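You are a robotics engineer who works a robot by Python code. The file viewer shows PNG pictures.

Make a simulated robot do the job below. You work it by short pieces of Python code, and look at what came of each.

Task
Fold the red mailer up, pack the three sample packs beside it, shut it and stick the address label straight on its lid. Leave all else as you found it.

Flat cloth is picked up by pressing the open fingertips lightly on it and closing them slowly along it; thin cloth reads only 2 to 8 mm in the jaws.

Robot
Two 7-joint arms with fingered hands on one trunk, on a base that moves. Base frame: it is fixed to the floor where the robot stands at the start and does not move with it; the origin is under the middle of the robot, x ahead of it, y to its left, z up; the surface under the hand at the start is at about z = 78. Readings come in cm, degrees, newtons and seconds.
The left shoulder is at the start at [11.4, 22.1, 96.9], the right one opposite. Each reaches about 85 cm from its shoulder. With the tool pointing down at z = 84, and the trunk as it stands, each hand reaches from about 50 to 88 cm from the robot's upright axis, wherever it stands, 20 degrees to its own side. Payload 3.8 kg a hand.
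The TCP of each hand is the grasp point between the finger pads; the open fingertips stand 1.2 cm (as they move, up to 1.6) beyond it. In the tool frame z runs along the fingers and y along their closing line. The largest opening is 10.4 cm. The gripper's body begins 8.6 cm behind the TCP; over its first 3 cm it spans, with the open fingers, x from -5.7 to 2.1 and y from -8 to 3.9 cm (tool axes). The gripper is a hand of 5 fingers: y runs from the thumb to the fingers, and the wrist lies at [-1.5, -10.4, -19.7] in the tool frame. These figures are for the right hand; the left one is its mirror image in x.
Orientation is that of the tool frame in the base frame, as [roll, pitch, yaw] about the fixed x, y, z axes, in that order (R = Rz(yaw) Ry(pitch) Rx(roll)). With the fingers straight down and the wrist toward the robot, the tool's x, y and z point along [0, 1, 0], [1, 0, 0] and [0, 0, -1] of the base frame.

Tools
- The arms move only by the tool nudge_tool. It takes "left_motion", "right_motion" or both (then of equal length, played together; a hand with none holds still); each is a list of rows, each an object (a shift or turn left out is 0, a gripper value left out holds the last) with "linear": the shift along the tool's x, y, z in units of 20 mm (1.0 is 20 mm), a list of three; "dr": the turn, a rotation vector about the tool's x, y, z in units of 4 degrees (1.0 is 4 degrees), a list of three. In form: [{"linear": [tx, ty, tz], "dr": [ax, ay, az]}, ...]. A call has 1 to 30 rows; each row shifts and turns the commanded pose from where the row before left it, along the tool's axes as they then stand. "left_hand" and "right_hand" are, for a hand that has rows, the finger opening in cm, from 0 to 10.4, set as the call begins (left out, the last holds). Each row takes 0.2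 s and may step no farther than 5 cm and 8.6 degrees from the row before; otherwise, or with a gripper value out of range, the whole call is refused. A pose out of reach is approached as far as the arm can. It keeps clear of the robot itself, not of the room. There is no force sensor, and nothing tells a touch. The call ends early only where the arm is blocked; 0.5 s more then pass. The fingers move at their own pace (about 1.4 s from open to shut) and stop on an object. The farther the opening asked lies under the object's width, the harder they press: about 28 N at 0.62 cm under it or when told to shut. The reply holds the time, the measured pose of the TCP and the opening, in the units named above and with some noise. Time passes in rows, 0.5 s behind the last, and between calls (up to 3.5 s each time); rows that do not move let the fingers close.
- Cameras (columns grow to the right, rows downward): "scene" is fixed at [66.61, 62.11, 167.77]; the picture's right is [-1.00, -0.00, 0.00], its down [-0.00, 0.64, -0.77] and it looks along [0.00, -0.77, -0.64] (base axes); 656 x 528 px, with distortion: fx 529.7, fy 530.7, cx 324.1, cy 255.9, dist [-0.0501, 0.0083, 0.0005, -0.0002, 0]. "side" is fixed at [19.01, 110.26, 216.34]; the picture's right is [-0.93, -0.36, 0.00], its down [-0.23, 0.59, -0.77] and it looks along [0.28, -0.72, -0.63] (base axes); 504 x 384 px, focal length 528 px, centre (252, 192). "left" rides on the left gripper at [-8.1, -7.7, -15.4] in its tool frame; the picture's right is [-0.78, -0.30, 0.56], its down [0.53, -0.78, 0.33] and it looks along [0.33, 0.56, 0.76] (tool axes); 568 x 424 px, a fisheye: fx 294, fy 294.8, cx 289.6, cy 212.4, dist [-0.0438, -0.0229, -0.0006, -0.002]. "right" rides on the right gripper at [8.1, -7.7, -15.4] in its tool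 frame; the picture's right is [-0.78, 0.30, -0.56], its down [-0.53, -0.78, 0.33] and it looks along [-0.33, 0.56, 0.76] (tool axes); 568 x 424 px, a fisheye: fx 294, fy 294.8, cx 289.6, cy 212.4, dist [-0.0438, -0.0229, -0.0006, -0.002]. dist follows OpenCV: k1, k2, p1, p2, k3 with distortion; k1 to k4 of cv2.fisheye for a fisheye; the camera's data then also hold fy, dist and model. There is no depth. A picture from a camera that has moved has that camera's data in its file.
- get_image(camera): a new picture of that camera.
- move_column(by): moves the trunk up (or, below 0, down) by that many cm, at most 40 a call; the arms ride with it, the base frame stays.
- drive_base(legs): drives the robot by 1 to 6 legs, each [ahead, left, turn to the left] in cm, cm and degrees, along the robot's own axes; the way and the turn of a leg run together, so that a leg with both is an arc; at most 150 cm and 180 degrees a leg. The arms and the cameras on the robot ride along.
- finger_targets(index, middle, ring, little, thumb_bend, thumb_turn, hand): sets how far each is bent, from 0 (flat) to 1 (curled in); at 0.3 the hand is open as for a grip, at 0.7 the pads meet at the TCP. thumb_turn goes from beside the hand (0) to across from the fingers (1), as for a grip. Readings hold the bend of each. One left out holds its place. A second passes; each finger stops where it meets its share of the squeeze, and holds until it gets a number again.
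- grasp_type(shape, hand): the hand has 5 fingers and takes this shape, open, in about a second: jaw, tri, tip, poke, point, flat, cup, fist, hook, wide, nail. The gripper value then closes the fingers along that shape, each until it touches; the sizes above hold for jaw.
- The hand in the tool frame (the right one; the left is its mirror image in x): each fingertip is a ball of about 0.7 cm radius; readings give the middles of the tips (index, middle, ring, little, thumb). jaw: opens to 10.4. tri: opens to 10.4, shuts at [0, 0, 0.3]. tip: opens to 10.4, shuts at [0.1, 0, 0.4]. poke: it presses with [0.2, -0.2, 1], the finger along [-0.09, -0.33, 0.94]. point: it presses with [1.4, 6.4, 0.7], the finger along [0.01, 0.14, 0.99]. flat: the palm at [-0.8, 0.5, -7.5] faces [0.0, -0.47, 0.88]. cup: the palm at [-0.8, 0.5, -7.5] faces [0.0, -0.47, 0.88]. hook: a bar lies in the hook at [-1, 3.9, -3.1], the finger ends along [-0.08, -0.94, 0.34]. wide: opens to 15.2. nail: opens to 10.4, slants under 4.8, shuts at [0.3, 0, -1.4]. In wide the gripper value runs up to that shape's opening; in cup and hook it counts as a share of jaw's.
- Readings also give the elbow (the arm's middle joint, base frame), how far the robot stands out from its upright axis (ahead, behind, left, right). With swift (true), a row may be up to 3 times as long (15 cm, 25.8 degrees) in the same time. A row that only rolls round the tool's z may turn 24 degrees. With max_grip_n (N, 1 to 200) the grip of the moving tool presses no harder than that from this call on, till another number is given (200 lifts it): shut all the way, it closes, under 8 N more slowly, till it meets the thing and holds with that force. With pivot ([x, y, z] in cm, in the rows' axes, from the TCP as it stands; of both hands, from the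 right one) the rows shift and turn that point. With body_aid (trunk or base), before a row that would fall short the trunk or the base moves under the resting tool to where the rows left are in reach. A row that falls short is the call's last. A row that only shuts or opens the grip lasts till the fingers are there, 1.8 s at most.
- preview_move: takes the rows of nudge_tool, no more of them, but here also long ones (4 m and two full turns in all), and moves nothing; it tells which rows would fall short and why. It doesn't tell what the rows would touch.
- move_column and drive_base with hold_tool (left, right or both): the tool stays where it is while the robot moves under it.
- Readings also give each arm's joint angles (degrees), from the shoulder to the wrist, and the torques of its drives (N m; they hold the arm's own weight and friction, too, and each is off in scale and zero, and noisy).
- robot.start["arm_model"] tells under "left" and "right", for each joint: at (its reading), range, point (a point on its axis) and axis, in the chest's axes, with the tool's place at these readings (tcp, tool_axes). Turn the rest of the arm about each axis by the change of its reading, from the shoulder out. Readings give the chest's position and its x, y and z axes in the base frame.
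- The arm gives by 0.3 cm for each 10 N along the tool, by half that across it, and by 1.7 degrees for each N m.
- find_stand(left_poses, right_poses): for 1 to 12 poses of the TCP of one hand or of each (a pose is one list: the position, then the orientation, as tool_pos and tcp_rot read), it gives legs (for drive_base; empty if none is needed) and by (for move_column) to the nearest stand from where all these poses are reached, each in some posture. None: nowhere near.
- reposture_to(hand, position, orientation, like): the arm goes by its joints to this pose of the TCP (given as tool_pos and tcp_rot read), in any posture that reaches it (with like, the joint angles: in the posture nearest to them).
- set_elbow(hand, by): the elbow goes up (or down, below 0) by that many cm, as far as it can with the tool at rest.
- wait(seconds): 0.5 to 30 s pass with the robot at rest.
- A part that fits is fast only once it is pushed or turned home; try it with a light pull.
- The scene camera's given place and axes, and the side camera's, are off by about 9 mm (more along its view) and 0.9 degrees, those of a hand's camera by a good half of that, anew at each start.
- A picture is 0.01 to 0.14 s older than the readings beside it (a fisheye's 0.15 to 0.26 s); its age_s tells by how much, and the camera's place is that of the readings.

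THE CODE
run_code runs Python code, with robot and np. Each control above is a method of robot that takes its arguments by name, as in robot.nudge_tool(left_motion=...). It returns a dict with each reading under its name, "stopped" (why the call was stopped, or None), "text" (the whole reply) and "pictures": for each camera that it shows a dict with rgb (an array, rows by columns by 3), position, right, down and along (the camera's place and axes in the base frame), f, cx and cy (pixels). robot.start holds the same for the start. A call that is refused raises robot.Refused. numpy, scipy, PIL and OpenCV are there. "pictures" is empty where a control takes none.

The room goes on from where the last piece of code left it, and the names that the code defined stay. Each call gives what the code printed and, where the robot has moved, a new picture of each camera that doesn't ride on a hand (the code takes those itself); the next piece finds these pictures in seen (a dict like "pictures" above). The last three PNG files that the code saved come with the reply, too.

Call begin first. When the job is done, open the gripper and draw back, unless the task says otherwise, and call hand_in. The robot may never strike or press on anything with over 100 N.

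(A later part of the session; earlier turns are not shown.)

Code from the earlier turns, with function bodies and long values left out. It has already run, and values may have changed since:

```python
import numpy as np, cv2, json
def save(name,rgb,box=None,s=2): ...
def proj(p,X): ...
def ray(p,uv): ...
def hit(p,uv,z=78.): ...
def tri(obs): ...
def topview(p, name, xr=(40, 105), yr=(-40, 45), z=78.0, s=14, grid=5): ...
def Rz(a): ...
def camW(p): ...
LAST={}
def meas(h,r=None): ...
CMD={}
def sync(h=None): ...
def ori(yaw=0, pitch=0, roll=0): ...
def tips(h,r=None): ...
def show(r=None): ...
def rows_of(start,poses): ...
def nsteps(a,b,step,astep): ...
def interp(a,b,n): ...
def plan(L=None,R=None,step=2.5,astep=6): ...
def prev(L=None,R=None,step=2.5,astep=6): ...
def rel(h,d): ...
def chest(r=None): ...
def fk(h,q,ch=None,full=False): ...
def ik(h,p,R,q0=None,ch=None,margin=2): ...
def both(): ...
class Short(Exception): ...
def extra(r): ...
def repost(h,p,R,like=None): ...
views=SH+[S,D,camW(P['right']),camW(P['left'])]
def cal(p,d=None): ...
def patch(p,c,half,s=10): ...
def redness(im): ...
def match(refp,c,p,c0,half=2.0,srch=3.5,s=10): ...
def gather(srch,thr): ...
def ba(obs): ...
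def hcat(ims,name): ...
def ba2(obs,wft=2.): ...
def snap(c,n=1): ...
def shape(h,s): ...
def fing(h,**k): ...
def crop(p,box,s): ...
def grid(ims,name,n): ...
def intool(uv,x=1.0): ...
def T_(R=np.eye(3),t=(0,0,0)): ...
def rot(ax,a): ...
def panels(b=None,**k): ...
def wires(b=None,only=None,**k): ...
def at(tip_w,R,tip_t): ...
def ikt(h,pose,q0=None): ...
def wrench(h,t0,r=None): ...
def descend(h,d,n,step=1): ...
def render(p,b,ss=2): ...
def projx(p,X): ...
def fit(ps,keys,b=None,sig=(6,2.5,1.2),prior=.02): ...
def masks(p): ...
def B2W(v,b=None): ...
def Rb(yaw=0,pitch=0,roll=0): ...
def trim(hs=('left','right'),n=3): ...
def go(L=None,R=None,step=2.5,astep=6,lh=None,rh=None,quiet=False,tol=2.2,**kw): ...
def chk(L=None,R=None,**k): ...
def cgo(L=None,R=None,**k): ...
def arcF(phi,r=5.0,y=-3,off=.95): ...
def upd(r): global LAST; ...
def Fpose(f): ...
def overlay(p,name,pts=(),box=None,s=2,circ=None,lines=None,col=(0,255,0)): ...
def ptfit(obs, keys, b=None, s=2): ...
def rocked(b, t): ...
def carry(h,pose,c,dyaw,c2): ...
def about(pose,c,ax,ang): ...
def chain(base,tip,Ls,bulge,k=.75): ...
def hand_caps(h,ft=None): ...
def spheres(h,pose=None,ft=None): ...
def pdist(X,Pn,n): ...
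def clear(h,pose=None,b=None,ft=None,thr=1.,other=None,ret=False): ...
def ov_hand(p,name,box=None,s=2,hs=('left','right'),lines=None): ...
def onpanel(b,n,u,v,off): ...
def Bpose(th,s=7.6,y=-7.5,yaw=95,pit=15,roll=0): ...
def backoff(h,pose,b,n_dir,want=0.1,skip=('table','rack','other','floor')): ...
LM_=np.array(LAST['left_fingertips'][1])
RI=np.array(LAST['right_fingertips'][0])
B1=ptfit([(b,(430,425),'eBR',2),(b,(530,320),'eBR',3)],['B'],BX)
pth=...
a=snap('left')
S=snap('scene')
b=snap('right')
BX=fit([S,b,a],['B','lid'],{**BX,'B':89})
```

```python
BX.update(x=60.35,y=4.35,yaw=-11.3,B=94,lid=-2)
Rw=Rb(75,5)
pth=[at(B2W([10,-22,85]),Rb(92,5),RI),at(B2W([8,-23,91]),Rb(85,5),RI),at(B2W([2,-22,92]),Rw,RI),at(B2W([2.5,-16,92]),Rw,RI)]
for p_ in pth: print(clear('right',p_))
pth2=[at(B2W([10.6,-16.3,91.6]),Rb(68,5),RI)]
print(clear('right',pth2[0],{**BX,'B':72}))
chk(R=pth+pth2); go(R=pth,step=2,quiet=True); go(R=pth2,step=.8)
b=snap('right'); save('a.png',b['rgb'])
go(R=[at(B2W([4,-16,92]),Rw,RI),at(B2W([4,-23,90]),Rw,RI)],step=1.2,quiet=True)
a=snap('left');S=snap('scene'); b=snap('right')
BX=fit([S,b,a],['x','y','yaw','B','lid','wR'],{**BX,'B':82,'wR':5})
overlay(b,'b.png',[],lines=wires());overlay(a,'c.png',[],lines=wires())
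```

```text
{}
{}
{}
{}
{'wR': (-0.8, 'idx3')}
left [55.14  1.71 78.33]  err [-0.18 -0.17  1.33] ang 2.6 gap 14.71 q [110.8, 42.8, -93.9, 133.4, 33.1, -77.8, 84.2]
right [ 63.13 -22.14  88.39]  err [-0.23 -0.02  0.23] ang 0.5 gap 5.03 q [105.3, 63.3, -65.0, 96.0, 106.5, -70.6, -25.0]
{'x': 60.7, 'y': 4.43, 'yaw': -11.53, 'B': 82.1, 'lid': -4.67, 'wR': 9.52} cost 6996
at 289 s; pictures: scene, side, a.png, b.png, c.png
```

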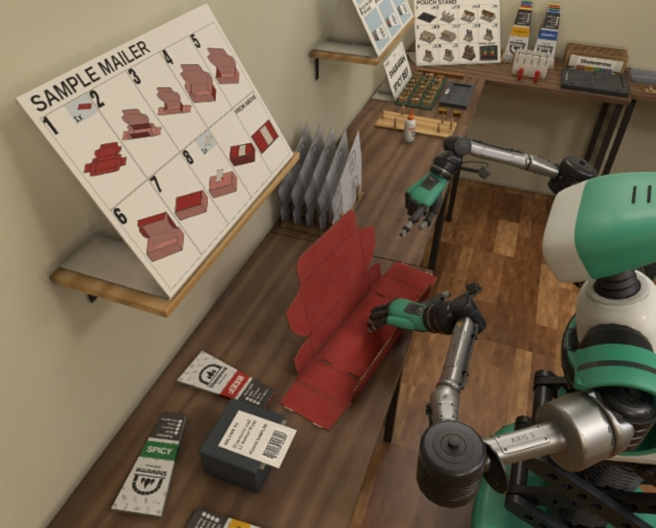

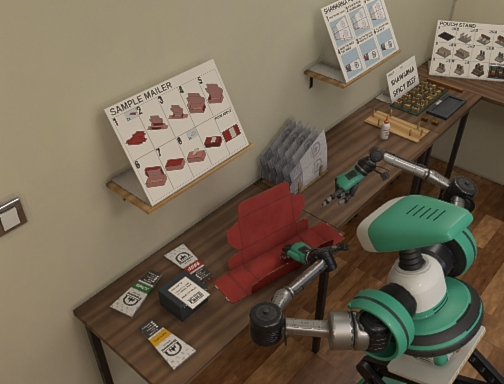

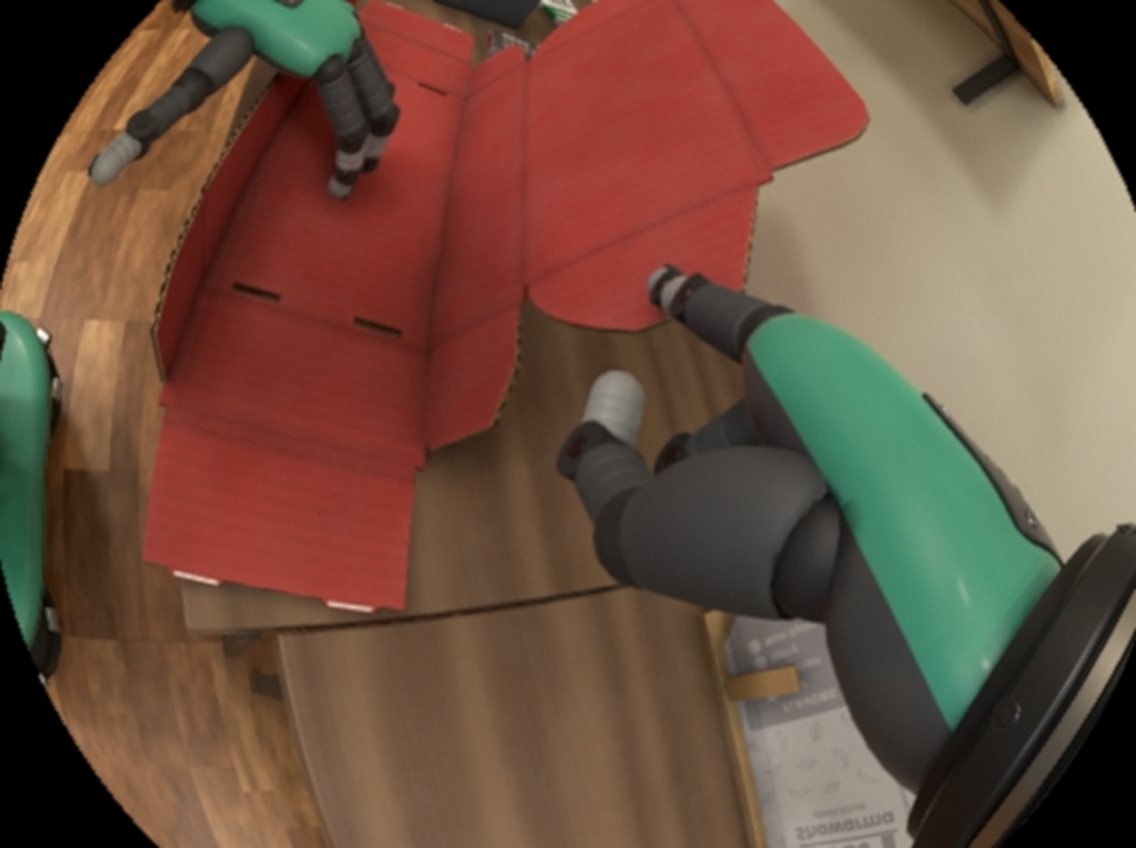

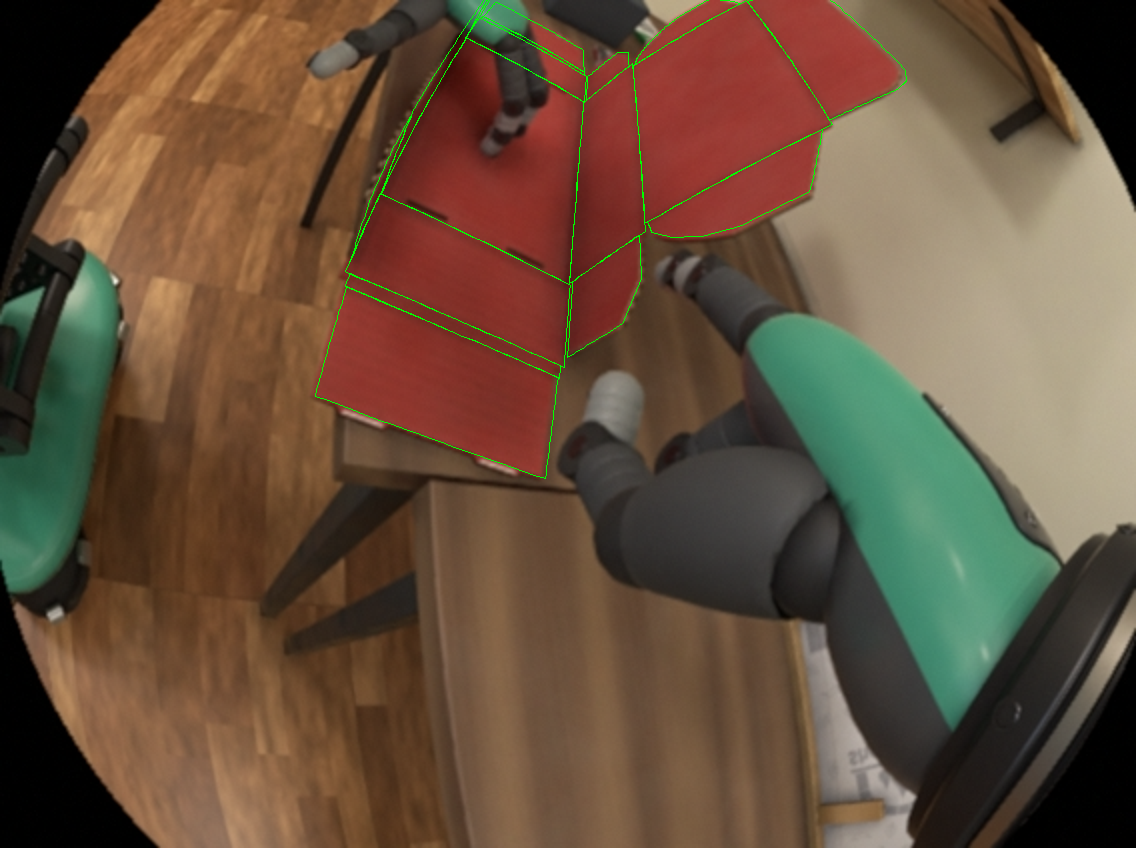

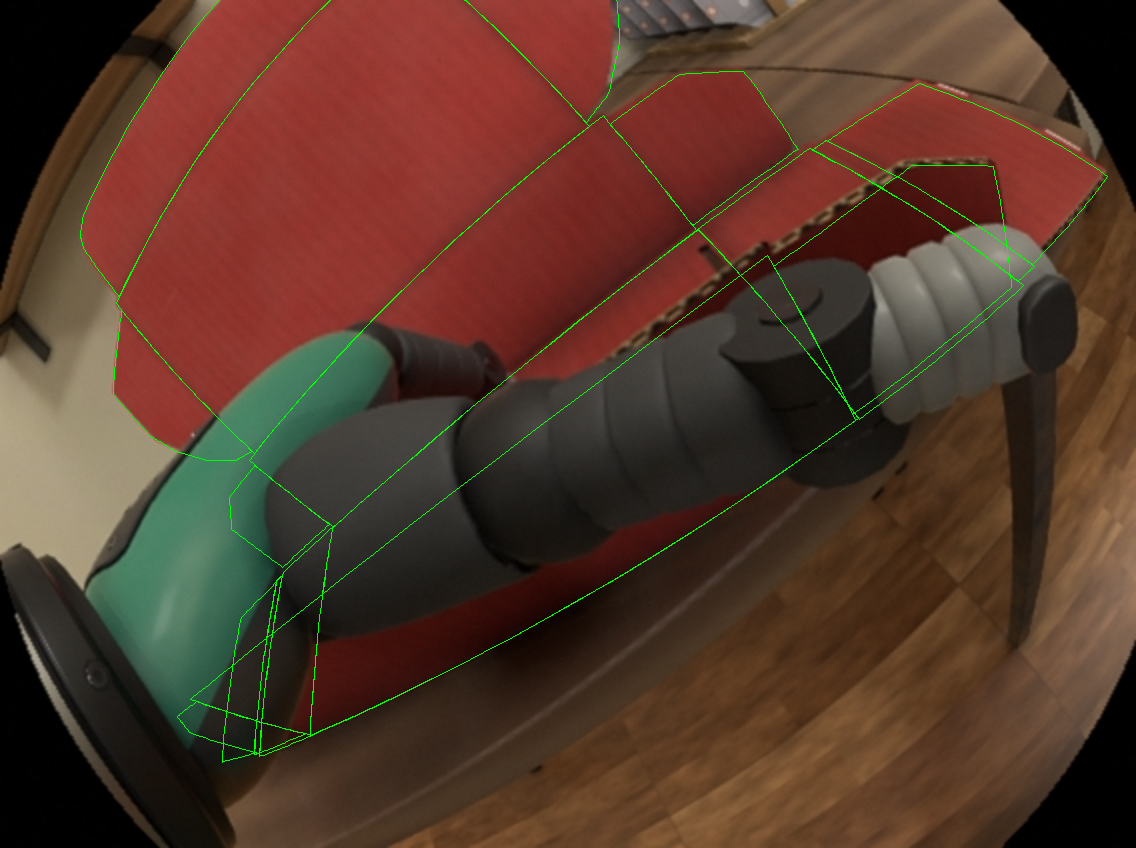

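```python
BX.update(x=60.55,y=4.3,yaw=-11.5)
def Epose(n,phi,yaw,pit=0,u=4.7,v=2.9,tipt=None,off=.95,roll=0):
    b={**BX,n:phi}; s=1 if n[2]=='L' else -1
    vv=-s*v if n[1]=='B' else s*v
    return at(onpanel(b,n,u,vv,-off),Rb(yaw,pit,roll),RI if tipt is None else tipt)
seq=[(-15,98),(0,98),(15,98),(30,97),(45,95),(60,92),(75,88),(90,84),(105,80),(120,75),(130,72),(138,70)]
pth=[Epose('eBR',f,y) for f,y in seq]
for p_,(f,y) in zip(pth,seq): print(f,clear('right',p_,{**BX,'eBR':max(f,0)}))
pre=[at(B2W([6,-23,85]),Rb(88,2),RI),at(B2W([9,-22,81.5]),Rb(95,0),RI)]
for p_ in pre: print(clear('right',p_))
chk(R=pre+pth)
```

```text
-15 {}
0 {'eBR': (-0.1, 'idx2')}
15 {'eBR': (0.0, 'idx3')}
30 {'eBR': (0.0, 'idx3')}
45 {'eBR': (0.0, 'idx3')}
60 {'eBR': (0.0, 'idx3')}
75 {'eBR': (0.0, 'idx3')}
90 {'eBR': (0.0, 'idx3')}
105 {'eBR': (0.0, 'idx3')}
120 {'eBR': (0.0, 'idx3')}
130 {'eBR': (0.0, 'idx3')}
138 {'eBR': (0.0, 'idx3')}
{}
{}
at 289 s; pictures: scene, side
```

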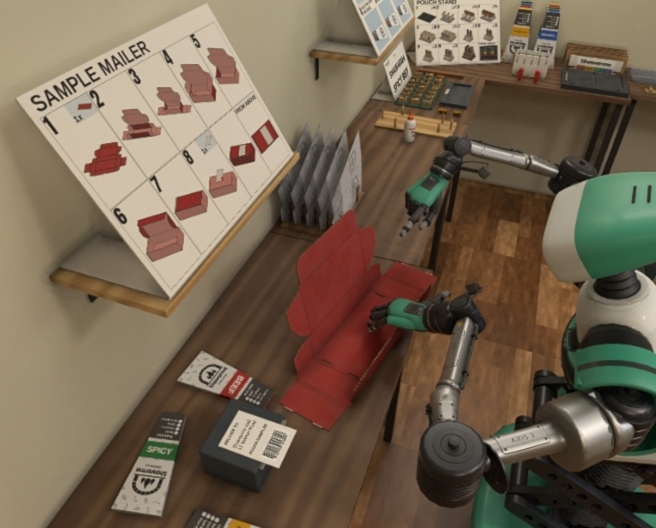

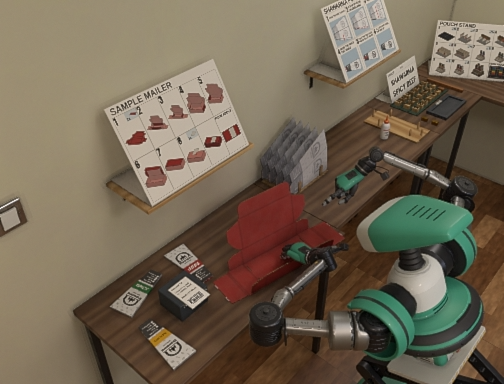

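```python
go(R=pre,step=2,quiet=True); go(R=pth,step=1,astep=4)
b=snap('right'); overlay(b,'a.png',[],lines=wires(eBR=135,only=['eBR','B','floor']))
go(R=[Epose('eBR',f,y) for f,y in [(120,75),(100,80),(80,85),(62,88)]],step=1.3,quiet=True); upd(robot.wait(seconds=1))
b=snap('right'); overlay(b,'b.png',[],lines=wires(eBR=90,only=['eBR','B','floor']))
a=snap('left'); overlay(a,'c.png',[],lines=wires(eBR=90,only=['eBR','B','floor']))
```

```text
left [55.01  1.76 78.29]  err [-0.31 -0.12  1.29] ang 2.8 gap 14.72 q [110.6, 42.8, -94.1, 133.3, 32.7, -77.7, 84.3]
right [ 57.42 -14.41  79.3 ]  err [-0.17  0.11  0.38] ang 0.7 gap 5.62 q [98.9, 62.9, -71.8, 113.5, 93.9, -61.6, -10.9]
at 301 s; pictures: scene, side, a.png, b.png, c.png
```

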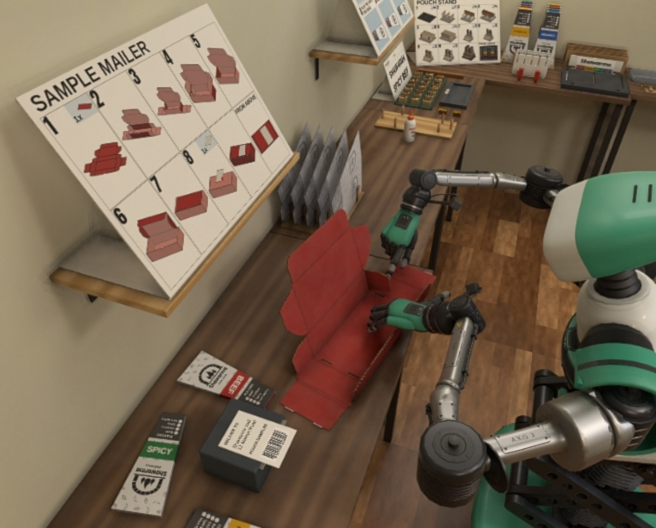

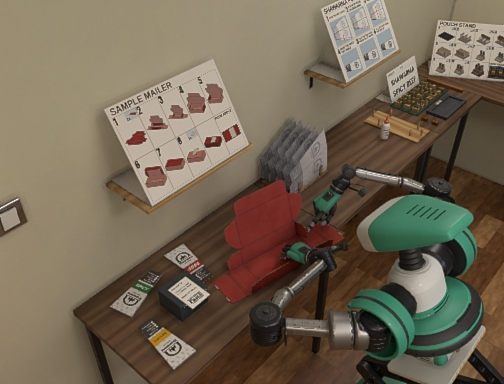

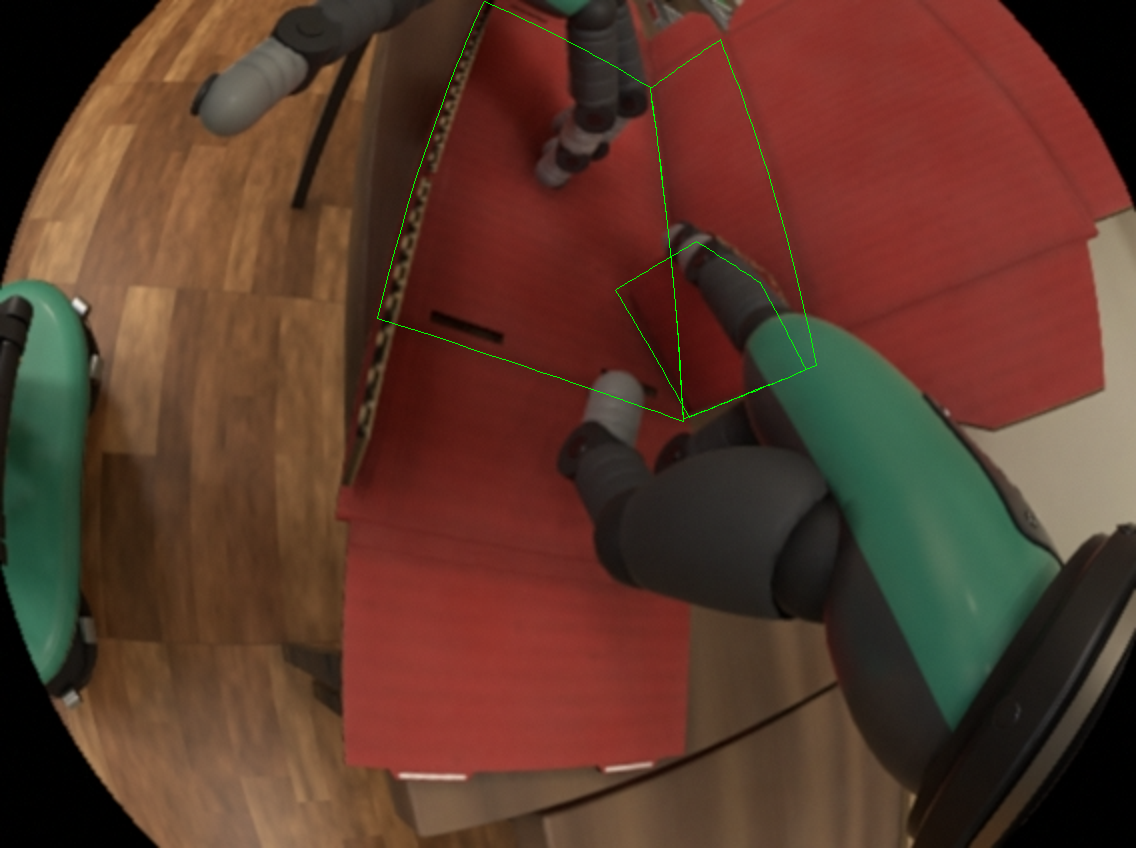

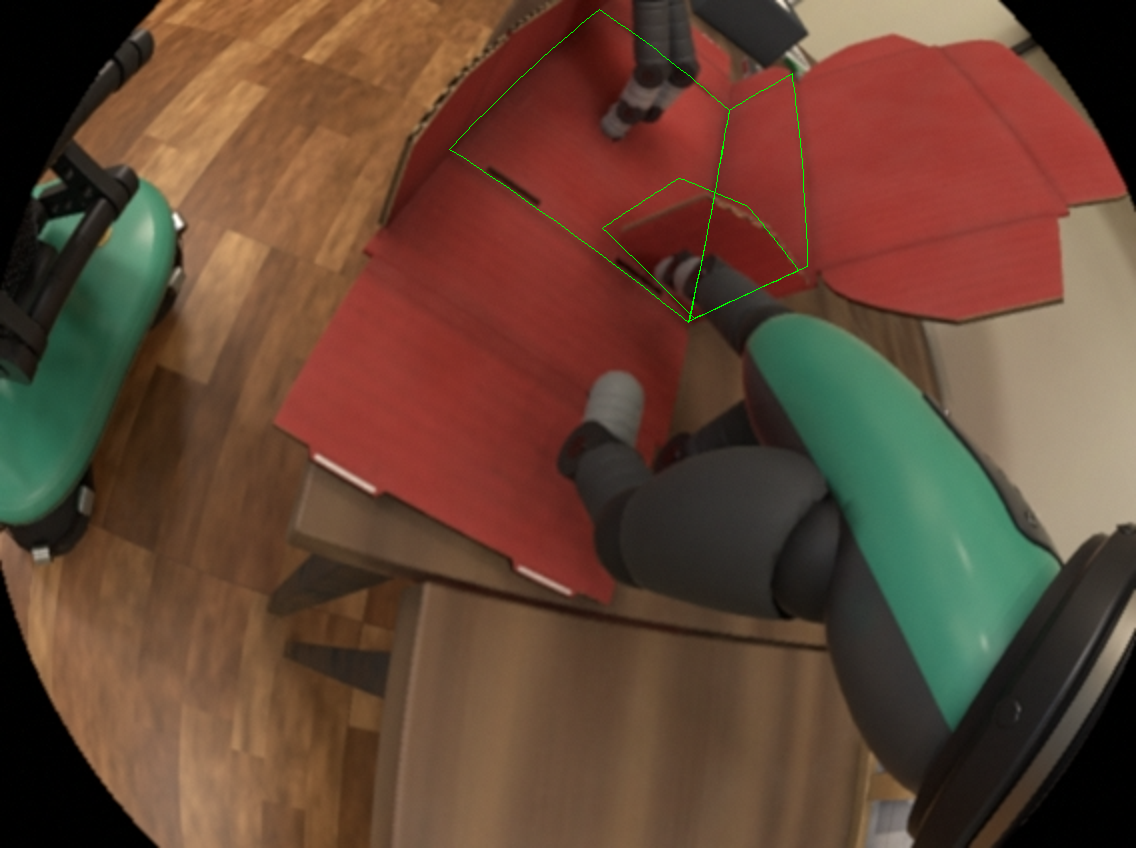

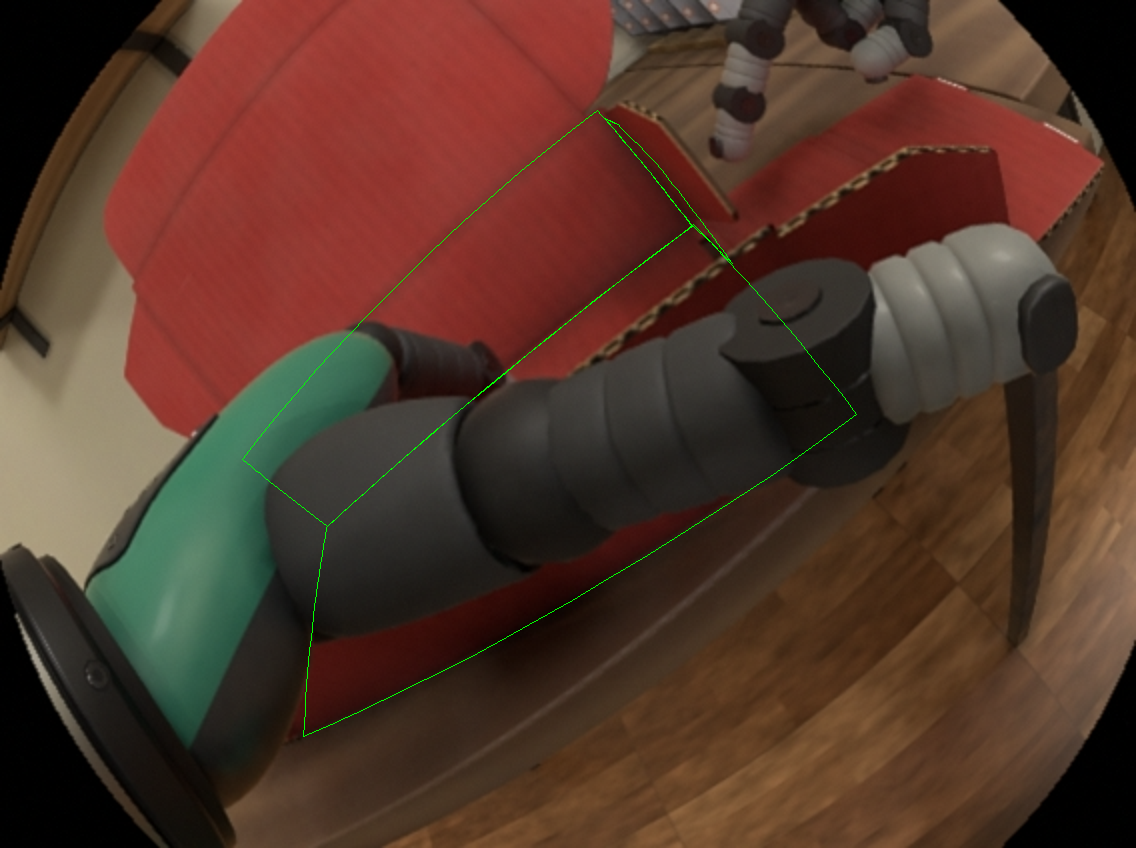

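```python
S=snap('scene')
BX=fit([S,b,a],['x','y','yaw','B','lid'],{**BX,'B':77,'eBR':75})
BX=ptfit([(b,(622,228),'eBR',('v',1)),(b,(713,197),'eBR',('v',2)),(b,(768,226),'eBR',('v',3)),(a,(736,216),'eBR',('v',1)),(a,(657,115),'eBR',('v',2)),(a,(622,102),'eBR',('v',3))],['eBR','B'],BX)
overlay(b,'b.png',[],lines=wires())
```

```text
{'x': 60.69, 'y': 4.25, 'yaw': -11.3, 'B': 75.0, 'lid': -3.62} cost 8040
{'eBR': 80.77, 'B': 73.08} [-0.9  4.7  0.1  1.4  4.1  2.7  0.2  2.9 -0.1  3.  -2.9  0.1]
at 301 s; pictures: b.png
```

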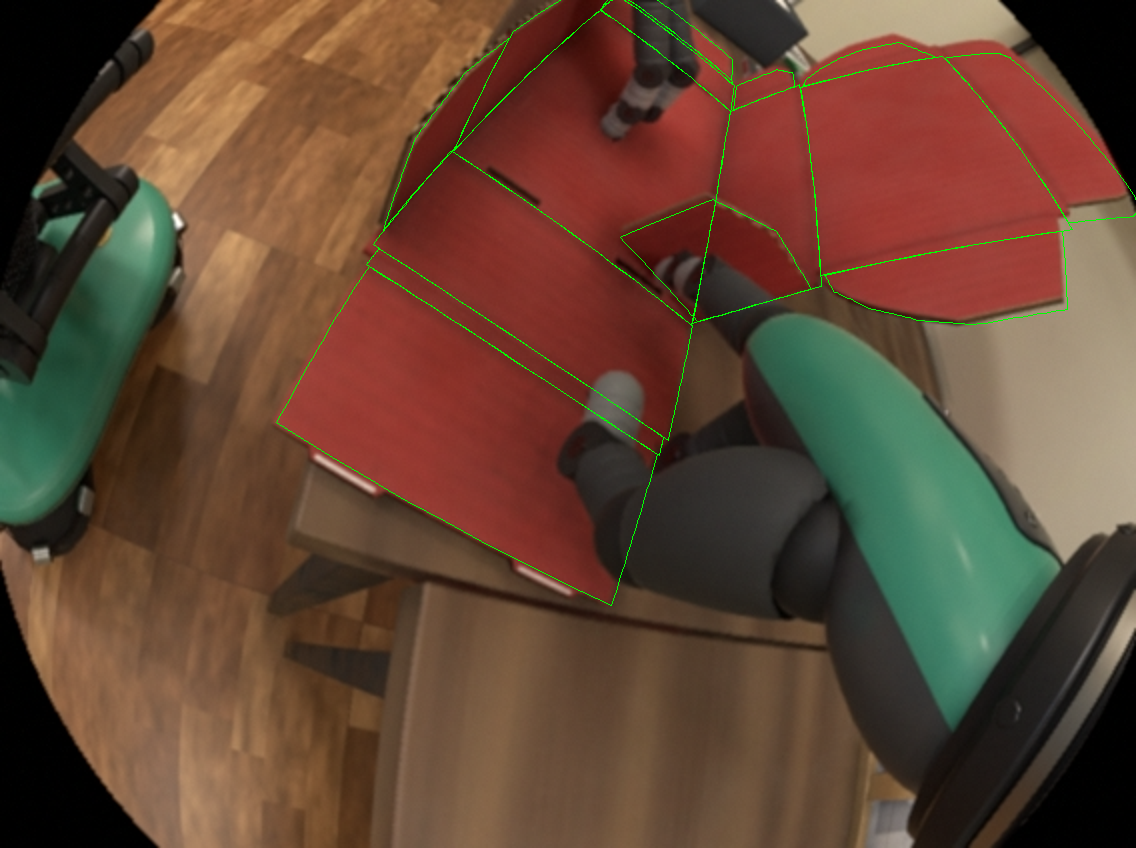

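```python
BX.update(B=75,eBR=80)
FTH=LAST['left_fingertips']
HOLD=at(B2W([2,2.5,79.0]),Rb(-3,8),LM_)
for th in (83,100,120,140): print('hold',th,clear('left',HOLD,{**BX,'F':th}))
def Fpose(th,yaw=50,pit=0,y=-6,r=5.1): return at(onpanel({**BX,'F':th},'F',r,-y,-.95),Rb(yaw,pit),RI)
c,C=chest()
for th in (62,83,100,120,135,146):
    ps=Fpose(th,62,min(3,(90-th)*.35)); q,e=ik('right',*ps); print(th,clear('right',ps,{**BX,'F':max(th,83)},other=(HOLD,FTH)),np.round(e,1),np.round(q))
```

```text
hold 83 {'floor': (-0.1, 'idx3'), 'table': (0.1, 'idx3')}
hold 100 {'floor': (-0.1, 'idx3'), 'table': (0.1, 'idx3')}
hold 120 {'floor': (-0.1, 'idx3'), 'table': (0.1, 'idx3')}
hold 140 {'floor': (-0.1, 'idx3'), 'table': (0.1, 'idx3')}
62 {'eFR': (0.6, 'lit1'), 'other': (1.5, 'idx1', 'th3')} 0.6 [100.  67. -74. 142.  76. -61.  26.]
83 {'F': (0.1, 'idx3'), 'eFR': (-0.2, 'lit1'), 'other': (-0.4, 'idx1', 'th3')} 0.0 [ 94.  66. -67. 140.  76. -63.  24.]
100 {'F': (0.0, 'idx3'), 'eFR': (0.5, 'ring1'), 'other': (-1.2, 'idx1', 'th3')} 0.0 [100.  61. -69. 134.  82. -71.  23.]
120 {'F': (0.0, 'idx3'), 'other': (0.5, 'idx1', 'th3')} 0.0 [106.  55. -72. 126.  86. -78.  20.]
135 {'F': (-0.0, 'idx3'), 'other': (1.6, 'idx1', 'th3')} 0.0 [109.  50. -74. 120.  89. -83.  19.]
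146 {'F': (-0.0, 'idx3'), 'other': (2.3, 'idx1', 'th3')} 0.0 [111.  47. -76. 115.  90. -86.  18.]
at 301 s; pictures: none, as the robot has not moved
```

```python
cgo(R=[at(B2W([2,-22,86]),Rb(80,0),RI),at(B2W([-3,-26,90]),Rb(70,0),RI)],quiet=True)
p0=CMD['left']
cgo(L=[(p0[0]+[0,0,2.5],p0[1])],step=.6,quiet=True)
cgo(L=[(B2W([-5,4,91]),Rb(-5,8)),(B2W([-2,6,92]),Rb(-50,0)),(B2W([0,4,90]),Rb(-88,0))],quiet=True)
shape('left','wide'); upd(robot.wait(seconds=1)); print(LAST['left_fingertips']); trim()
S=snap('scene'); b=snap('right'); a=snap('left')
BX=fit([S,b,a],['x','y','yaw','B','lid'],BX)
HOLD=(B2W([1,2,77.6]),Rb(-88,0))
print(clear('left',HOLD,{**BX,'F':142}))
overlay(a,'a.png',[],lines=wires())
```

```text
[[-0.72, 8.2, -1.31], [1.11, 8.28, -1.29], [2.84, 8.27, -1.65], [4.52, 7.68, -3.73], [0.02, -8.36, -1.56]]
{'x': 61.04, 'y': 4.23, 'yaw': -11.71, 'B': 81.01, 'lid': -10.76} cost 7856
{'floor': (-0.1, 'mid3'), 'F': (0.2, 'th2'), 'B': (0.3, 'lit3'), 'lid': (0.7, 'lit2'), 'table': (0.1, 'mid3')}
at 315 s; pictures: scene, side, a.png
```

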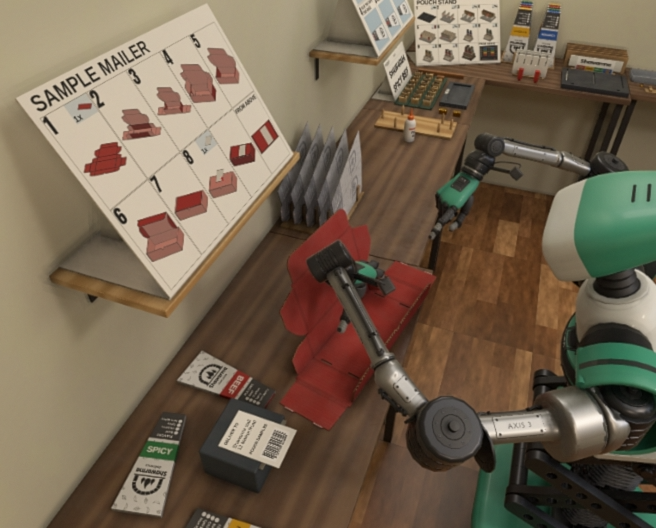

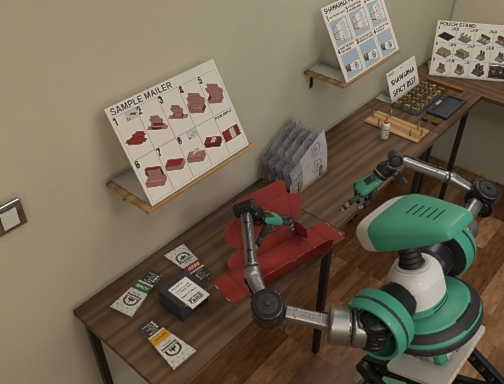

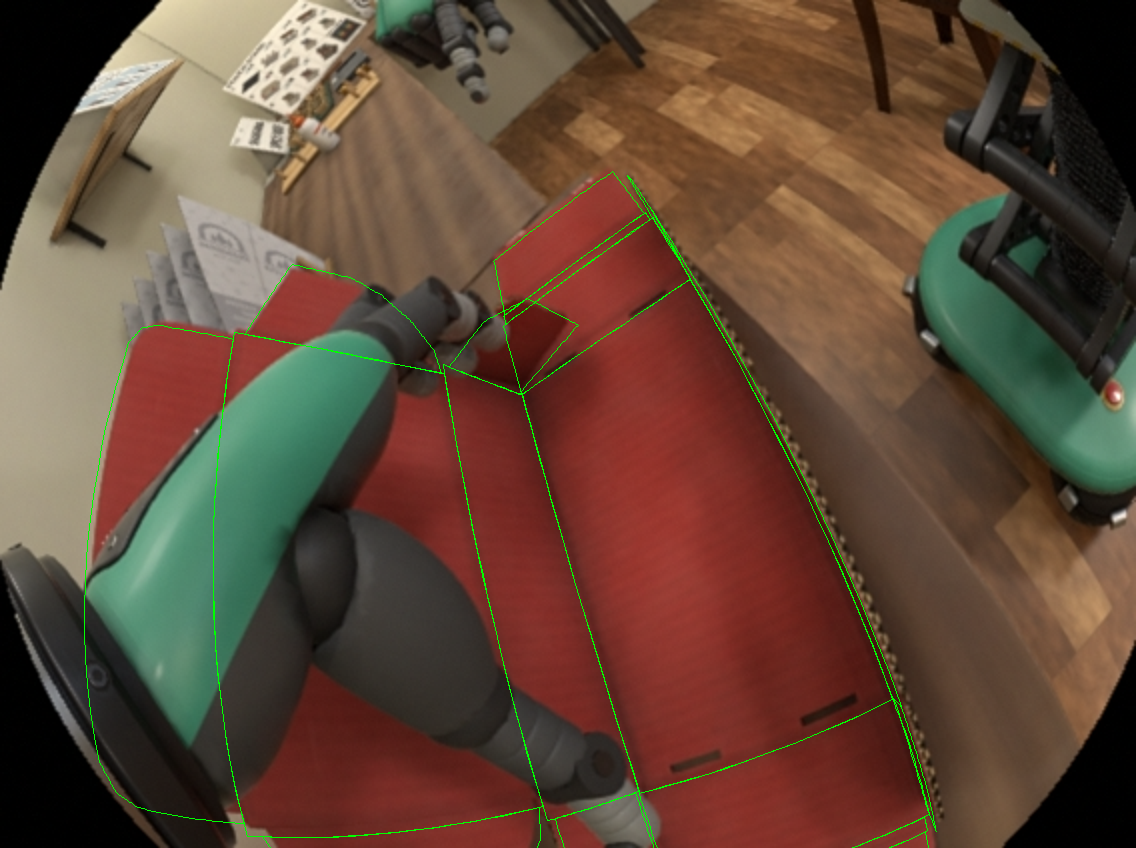

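```python
def W2B(X,b=None):
    b=b or BX; return rot('z',-b['yaw'])@(np.asarray(X)-[b['x'],b['y'],0])
def px(uv,s=2): return np.array(uv)/s-.5
for uv in [(828,710),(695,762),(650,303)]: print(W2B(hit(a,px(uv),78.2)))
a0=cal(views[4]); B00={**BX,'x':61.3,'y':2.35,'yaw':-1.1}
for uv in [(775,513),(870,588),(978,197),(1062,232)]: print('start',W2B(hit(a0,px(uv),78.2),B00))
```

```text
[-3.66 11.72 78.2 ]
[ 3.1  11.79 78.2 ]
[ -3.67 -12.76  78.2 ]
start [ 3.41 12.06 78.2 ]
start [-3.34 12.1  78.2 ]
start [  3.44 -12.55  78.2 ]
start [ -3.35 -12.37  78.2 ]
at 315 s; pictures: none, as the robot has not moved
```

```python
BX.update(x=60.7,y=4.15,yaw=-11.6,B=76,lid=-4)
_w=wires
def wires(b=None,only=None,**k):
    Pn=panels(b,**k); out=[v for n,v in Pn.items() if n[0]!='M' and (only is None or n in only)]
    for sx in (-3.38,3.38):
        for sy in (-12.27,12.27):
            out.append(np.array([(Pn['Mfloor']@[sx+dx,sy+dy,.1,1])[:3] for dx,dy in [(-1.35,-.2),(1.35,-.2),(1.35,.2),(-1.35,.2),(-1.35,-.2)]]))
    return out
cgo(L=(B2W([1,1.5,78.6]),Rb(-88,0)),step=1.5,quiet=True)
tl=np.array(LAST['left_joint torques'])
go(L=(B2W([1,1.5,76.15]),Rb(-88,0)),step=.5); print(wrench('left',tl))
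pth=[at(B2W([-10,-10,89]),Rb(62,0),RI),Fpose(64,60,2)]
pth2=[Fpose(th,60,min(2,(90-th)*.35)) for th in (83,95,108,120,130,139,146)]
for p_,th in zip(pth+pth2,(83,83,83,95,108,120,130,139,146)): print(clear('right',p_,{**BX,'F':th}))
chk(R=pth+pth2)
go(R=pth,quiet=True); go(R=pth2,step=.9,astep=3)
a=snap('left'); overlay(a,'a.png',[],lines=wires(F=140))
go(R=[Fpose(th,60,min(2,(90-th)*.35)) for th in (130,112,95,80,70)],step=1.3,quiet=True); upd(robot.wait(seconds=1))
a=snap('left'); overlay(a,'b.png',[],lines=wires(F=95))
```

```text
left [62.04  5.52 77.42]  err [0.06 0.1  1.27] ang 1.0 gap 15.2 q [100.6, 34.6, -74.3, 80.4, 110.7, -76.0, -57.4]
right [ 48.63 -29.5   87.49]  err [-0.13 -0.09 -0.06] ang 0.1 gap 5.12 q [99.3, 93.5, -60.2, 120.0, 118.7, -72.8, -31.5]
[ 1.35  1.73 17.92]
{}
{'eFR': (0.7, 'lit1')}
{'F': (0.1, 'idx3'), 'eFR': (-0.1, 'lit1')}
{'F': (0.0, 'idx3'), 'eFR': (0.6, 'lit1')}
{'F': (0.0, 'idx3'), 'eFR': (1.0, 'ring1')}
{'F': (0.0, 'idx3')}
{'F': (-0.0, 'idx3'), 'other': (2.9, 'idx3', 'idx2')}
{'F': (-0.0, 'idx3'), 'other': (2.2, 'idx3', 'idx2')}
{'F': (-0.0, 'idx3'), 'other': (1.7, 'idx3', 'idx2')}
Traceback (most recent call last):
  File "code64", line 16, in <module>
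    chk(R=pth+pth2)
    ~~~^^^^^^^^^^^^
  File "code30", line 22, in chk
    if 'every row' not in r['text']: raise Short(r['text'].split('\n')[0])
                                     ^^^^^^^^^^^^^^^^^^^^^^^^^^^^^^^^^^^^^
Short: right hand would fall short: row 10 (row 10: joint 4 at its end (1 is at the shoulder); short by 1.1 cm and 1.0 degrees; another posture of the arm reaches the last pose; with body_aid the robot looks for a place from which the rows are in reach)
at 319 s; pictures: scene, side
```

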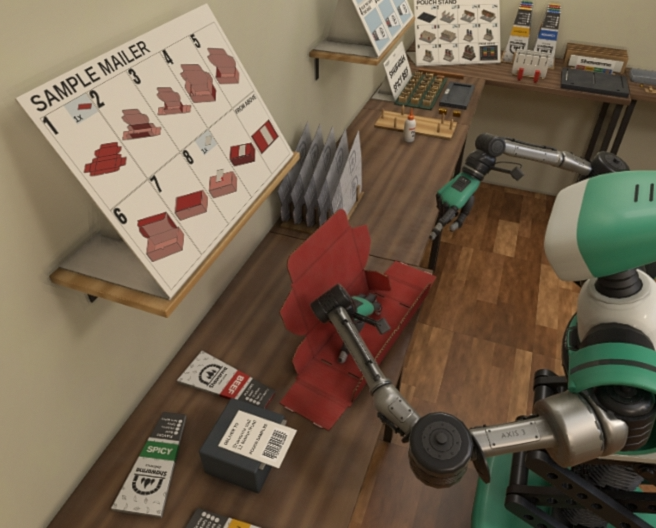

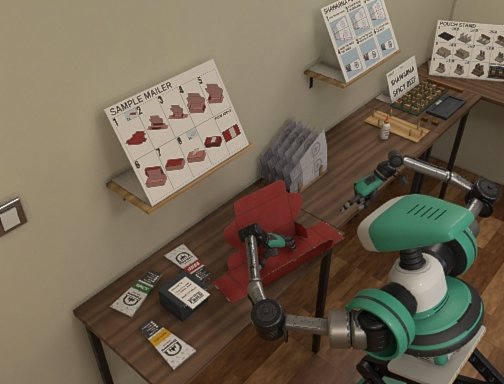

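```python
def base(dx,dy=0,dth=0,hold='both'):
    upd(robot.drive_base(legs=[[dx,dy,dth]],hold_tool=hold) if hold else robot.drive_base(legs=[[dx,dy,dth]])); trim(n=2); print('chest',chest()[0],LAST['robot x, y, heading'])
go(L=(B2W([1,1.5,78.6]),Rb(-88,0)),step=1,quiet=True)
base(-6)
go(L=[(B2W([1,1.5,78.3]),Rb(-88,0)),(B2W([1,1.5,76.15]),Rb(-88,0))],step=.5)
pth=[at(B2W([-10,-10,89]),Rb(56,0),RI),Fpose(64,54,2)]
pth2=[Fpose(th,54,min(2,(90-th)*.35)) for th in (83,95,108,120,130,139,146)]
chk(R=pth+pth2)
go(R=pth,quiet=True); go(R=pth2,step=.9,astep=3)
a=snap('left'); overlay(a,'a.png',[],lines=wires(F=140))
go(R=[Fpose(th,54,min(2,(90-th)*.35)) for th in (130,112,95,80,70)],step=1.3,quiet=True); upd(robot.wait(seconds=1))
a=snap('left'); overlay(a,'b.png',[],lines=wires(F=95))
```

```text
chest [ 4.51 -0.02 98.22] [-2.8, 1.09, -20.6]
left [62.08  5.45 77.41]  err [0.1  0.03 1.26] ang 1.1 gap 15.21 q [103.3, 22.8, -73.6, 57.0, 111.0, -81.2, -67.8]
right [ 48.63 -29.39  87.59]  err [-0.01  0.03 -0.04] ang 0.1 gap 5.12 q [98.9, 81.2, -59.0, 107.8, 113.2, -76.3, -31.5]
left [62.01  5.33 77.37]  err [ 0.03 -0.08  1.22] ang 1.4 gap 15.21 q [103.3, 23.0, -73.3, 57.3, 111.2, -81.1, -67.8]
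right [49.95 -8.76 82.71]  err [-0.23 -0.09  0.18] ang 1.5 gap 5.17 q [107.2, 41.5, -71.8, 105.7, 84.9, -88.2, 19.5]
at 334 s; pictures: scene, side, a.png, b.png
```

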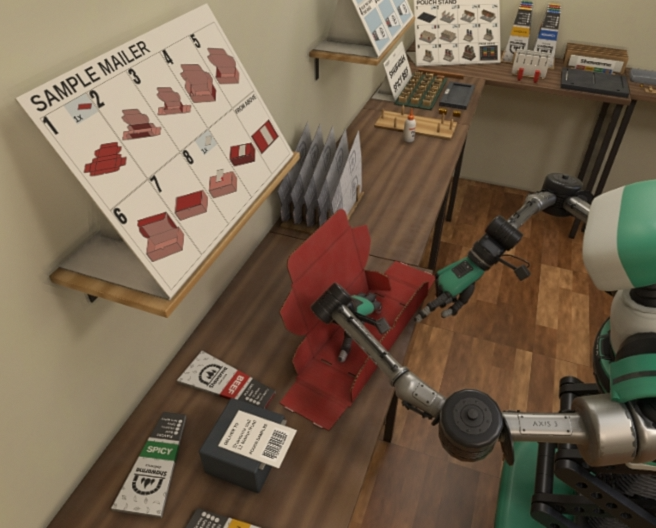

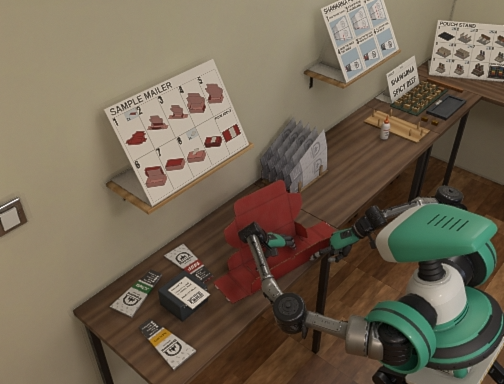

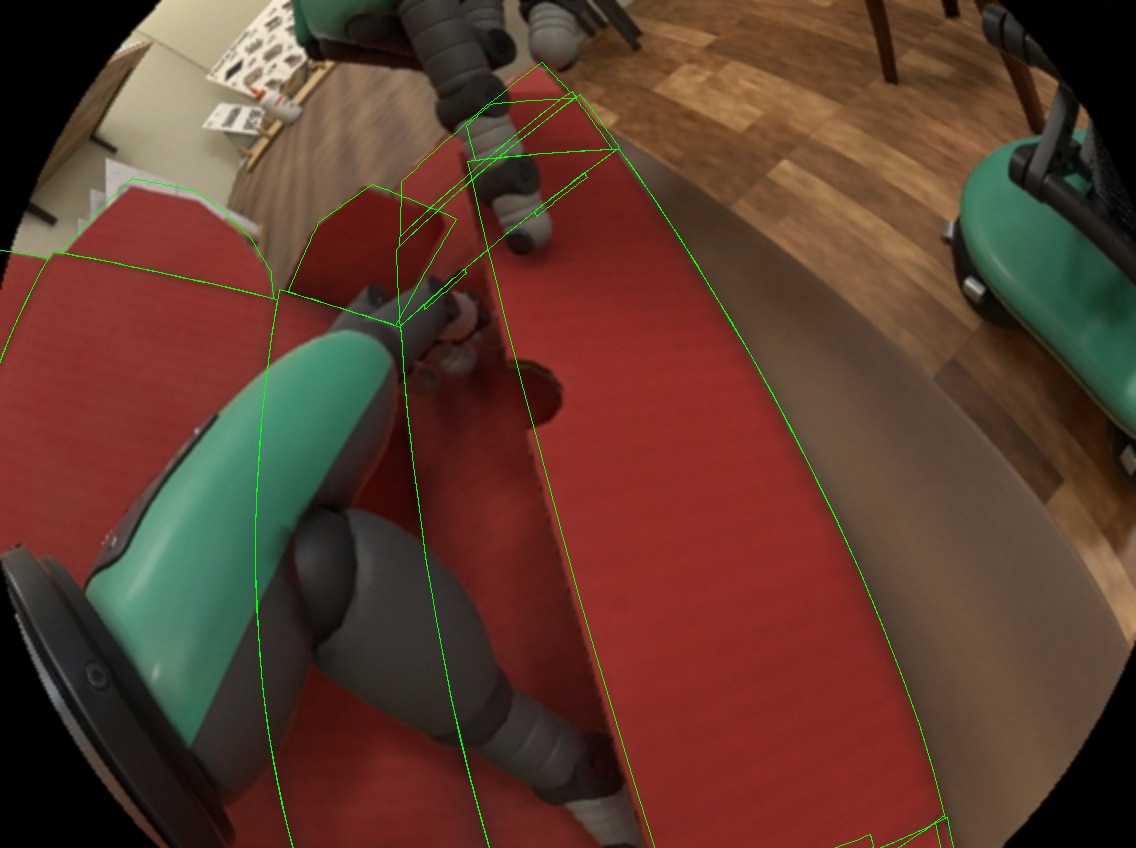

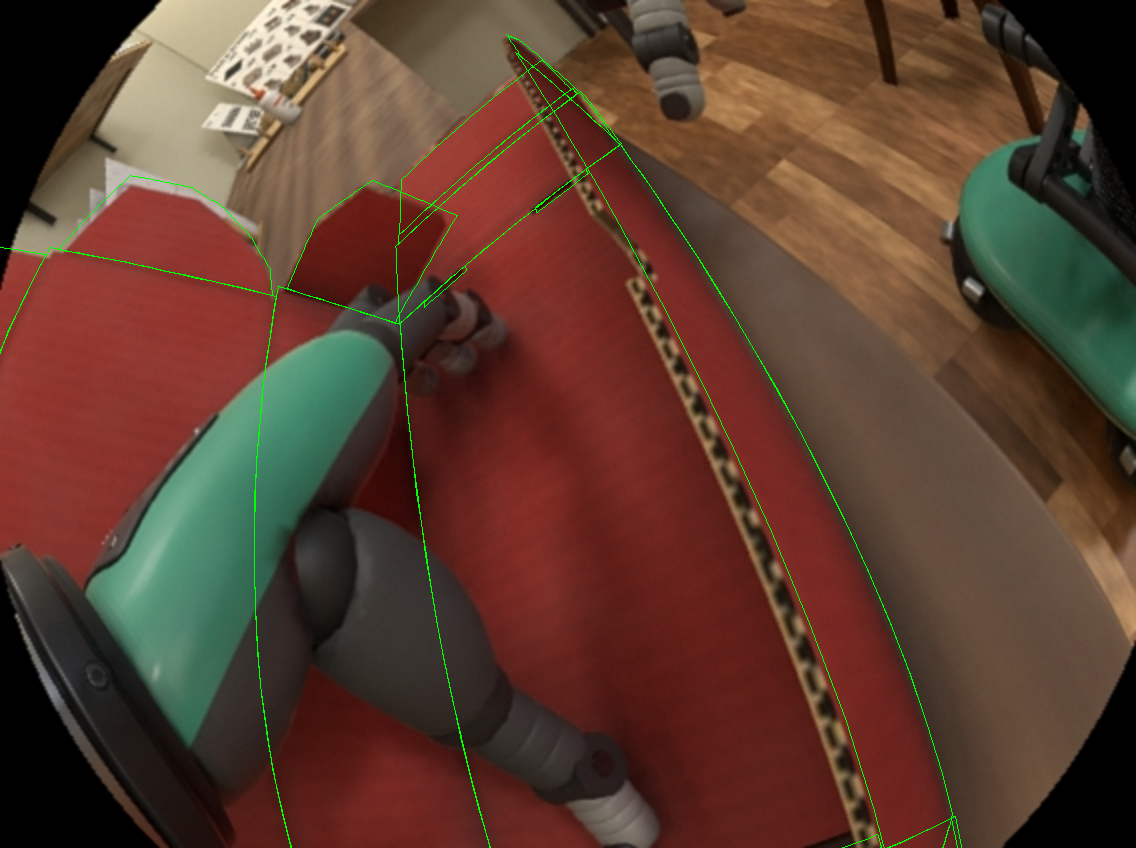

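```python
BX['F']=96
seq=[(-18,45),(0,48),(15,52),(30,58),(45,65),(60,72),(75,80),(90,88),(105,95),(120,100),(130,104),(139,108)]
def Fear(f,y,**k):
    old=BX['F']; BX['F']=96 if f<30 else 92; p=Epose('eFR',f,y,-3,4.9,2.0,**k); BX['F']=old; return p
pth=[Fear(f,y) for f,y in seq]
for p_,(f,y) in zip(pth,seq): print(f,np.round(p_[0]+p_[1]@RI,1),clear('right',p_,{**BX,'F':96 if f<30 else 92,'eFR':max(f,0)}))
pre=[at(B2W([-10,-12,83]),Rb(50,0),RI)]
chk(R=pre+pth)
```

```text
-18 [ 48.8 -10.6  80.4] {}
0 [ 50.1 -11.4  80.2] {'eFR': (0.1, 'idx3')}
15 [ 51.4 -11.8  80.1] {'eFR': (0.1, 'idx3'), 'oR': (0.9, 'idx3')}
30 [ 52.5 -11.8  80.1] {'eFR': (0.1, 'idx3'), 'oR': (0.9, 'idx3')}
45 [ 53.8 -11.4  80. ] {'eFR': (0.1, 'idx3'), 'oR': (0.9, 'idx3')}
60 [ 54.9 -10.8  80. ] {'eFR': (0.1, 'idx3'), 'oR': (0.8, 'idx3')}
75 [55.8 -9.8 80. ] {'eFR': (0.1, 'idx3'), 'oR': (0.8, 'idx3')}
90 [56.5 -8.7 80. ] {'eFR': (0.1, 'idx3'), 'oR': (0.8, 'idx3')}
105 [56.8 -7.5 80. ] {'floor': (0.8, 'idx3'), 'eFR': (0.1, 'idx3'), 'oR': (0.8, 'idx3')}
120 [56.8 -6.2 80. ] {'floor': (0.8, 'idx3'), 'eFR': (0.1, 'idx3')}
130 [56.6 -5.3 80. ] {'floor': (0.8, 'idx3'), 'eFR': (0.1, 'idx3'), 'other': (2.9, 'idx3', 'idx3')}
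139 [56.4 -4.6 80. ] {'floor': (0.8, 'idx3'), 'wR': (0.7, 'palm'), 'eBR': (0.5, 'lit1'), 'eFR': (0.1, 'idx3'), 'other': (2.7, 'idx3', 'idx3')}
at 334 s; pictures: scene, side
```

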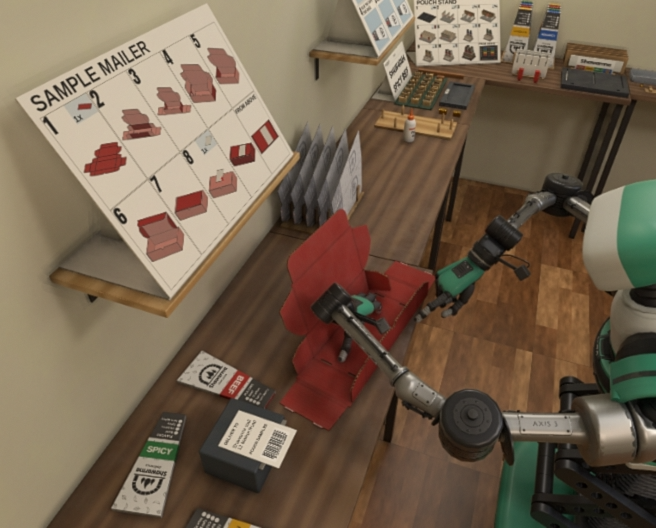

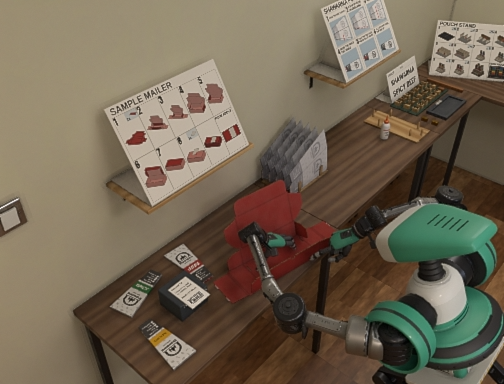

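```python
seq=[(-18,45),(0,48),(15,52),(30,58),(45,65),(60,72),(75,80),(90,88),(105,94),(120,98),(130,100),(139,101)]
pth=[Fear(f,y) for f,y in seq]
go(R=pre,quiet=True); go(R=pth,step=1,astep=4); print(LAST['right_fingertips'][0])
a=snap('left'); overlay(a,'a.png',[],lines=wires(F=92,eFR=135,only=['F','eFR']))
go(R=[Fear(f,y) for f,y in [(120,98),(100,92),(80,85),(60,80)]],step=1.3,quiet=True); upd(robot.wait(seconds=1))
a=snap('left'); overlay(a,'b.png',[],lines=wires(F=90,eFR=88,only=['F','eFR','floor']))
b=snap('right'); overlay(b,'c.png',[],lines=wires(F=90,eFR=88,only=['F','eFR','floor','eBR']))
```

```text
left [62.07  5.26 77.5 ]  err [ 0.09 -0.16  1.35] ang 1.5 gap 15.21 q [103.0, 22.8, -73.3, 56.8, 111.3, -81.2, -68.2]
right [ 57.5  -14.53  77.81]  err [ 0.13 -0.23 -0.08] ang 1.2 gap 5.22 q [97.5, 43.9, -68.0, 82.1, 105.8, -79.4, -53.3]
[1.53, 9.83, -2.61]
at 346 s; pictures: scene, side, a.png, b.png, c.png
```

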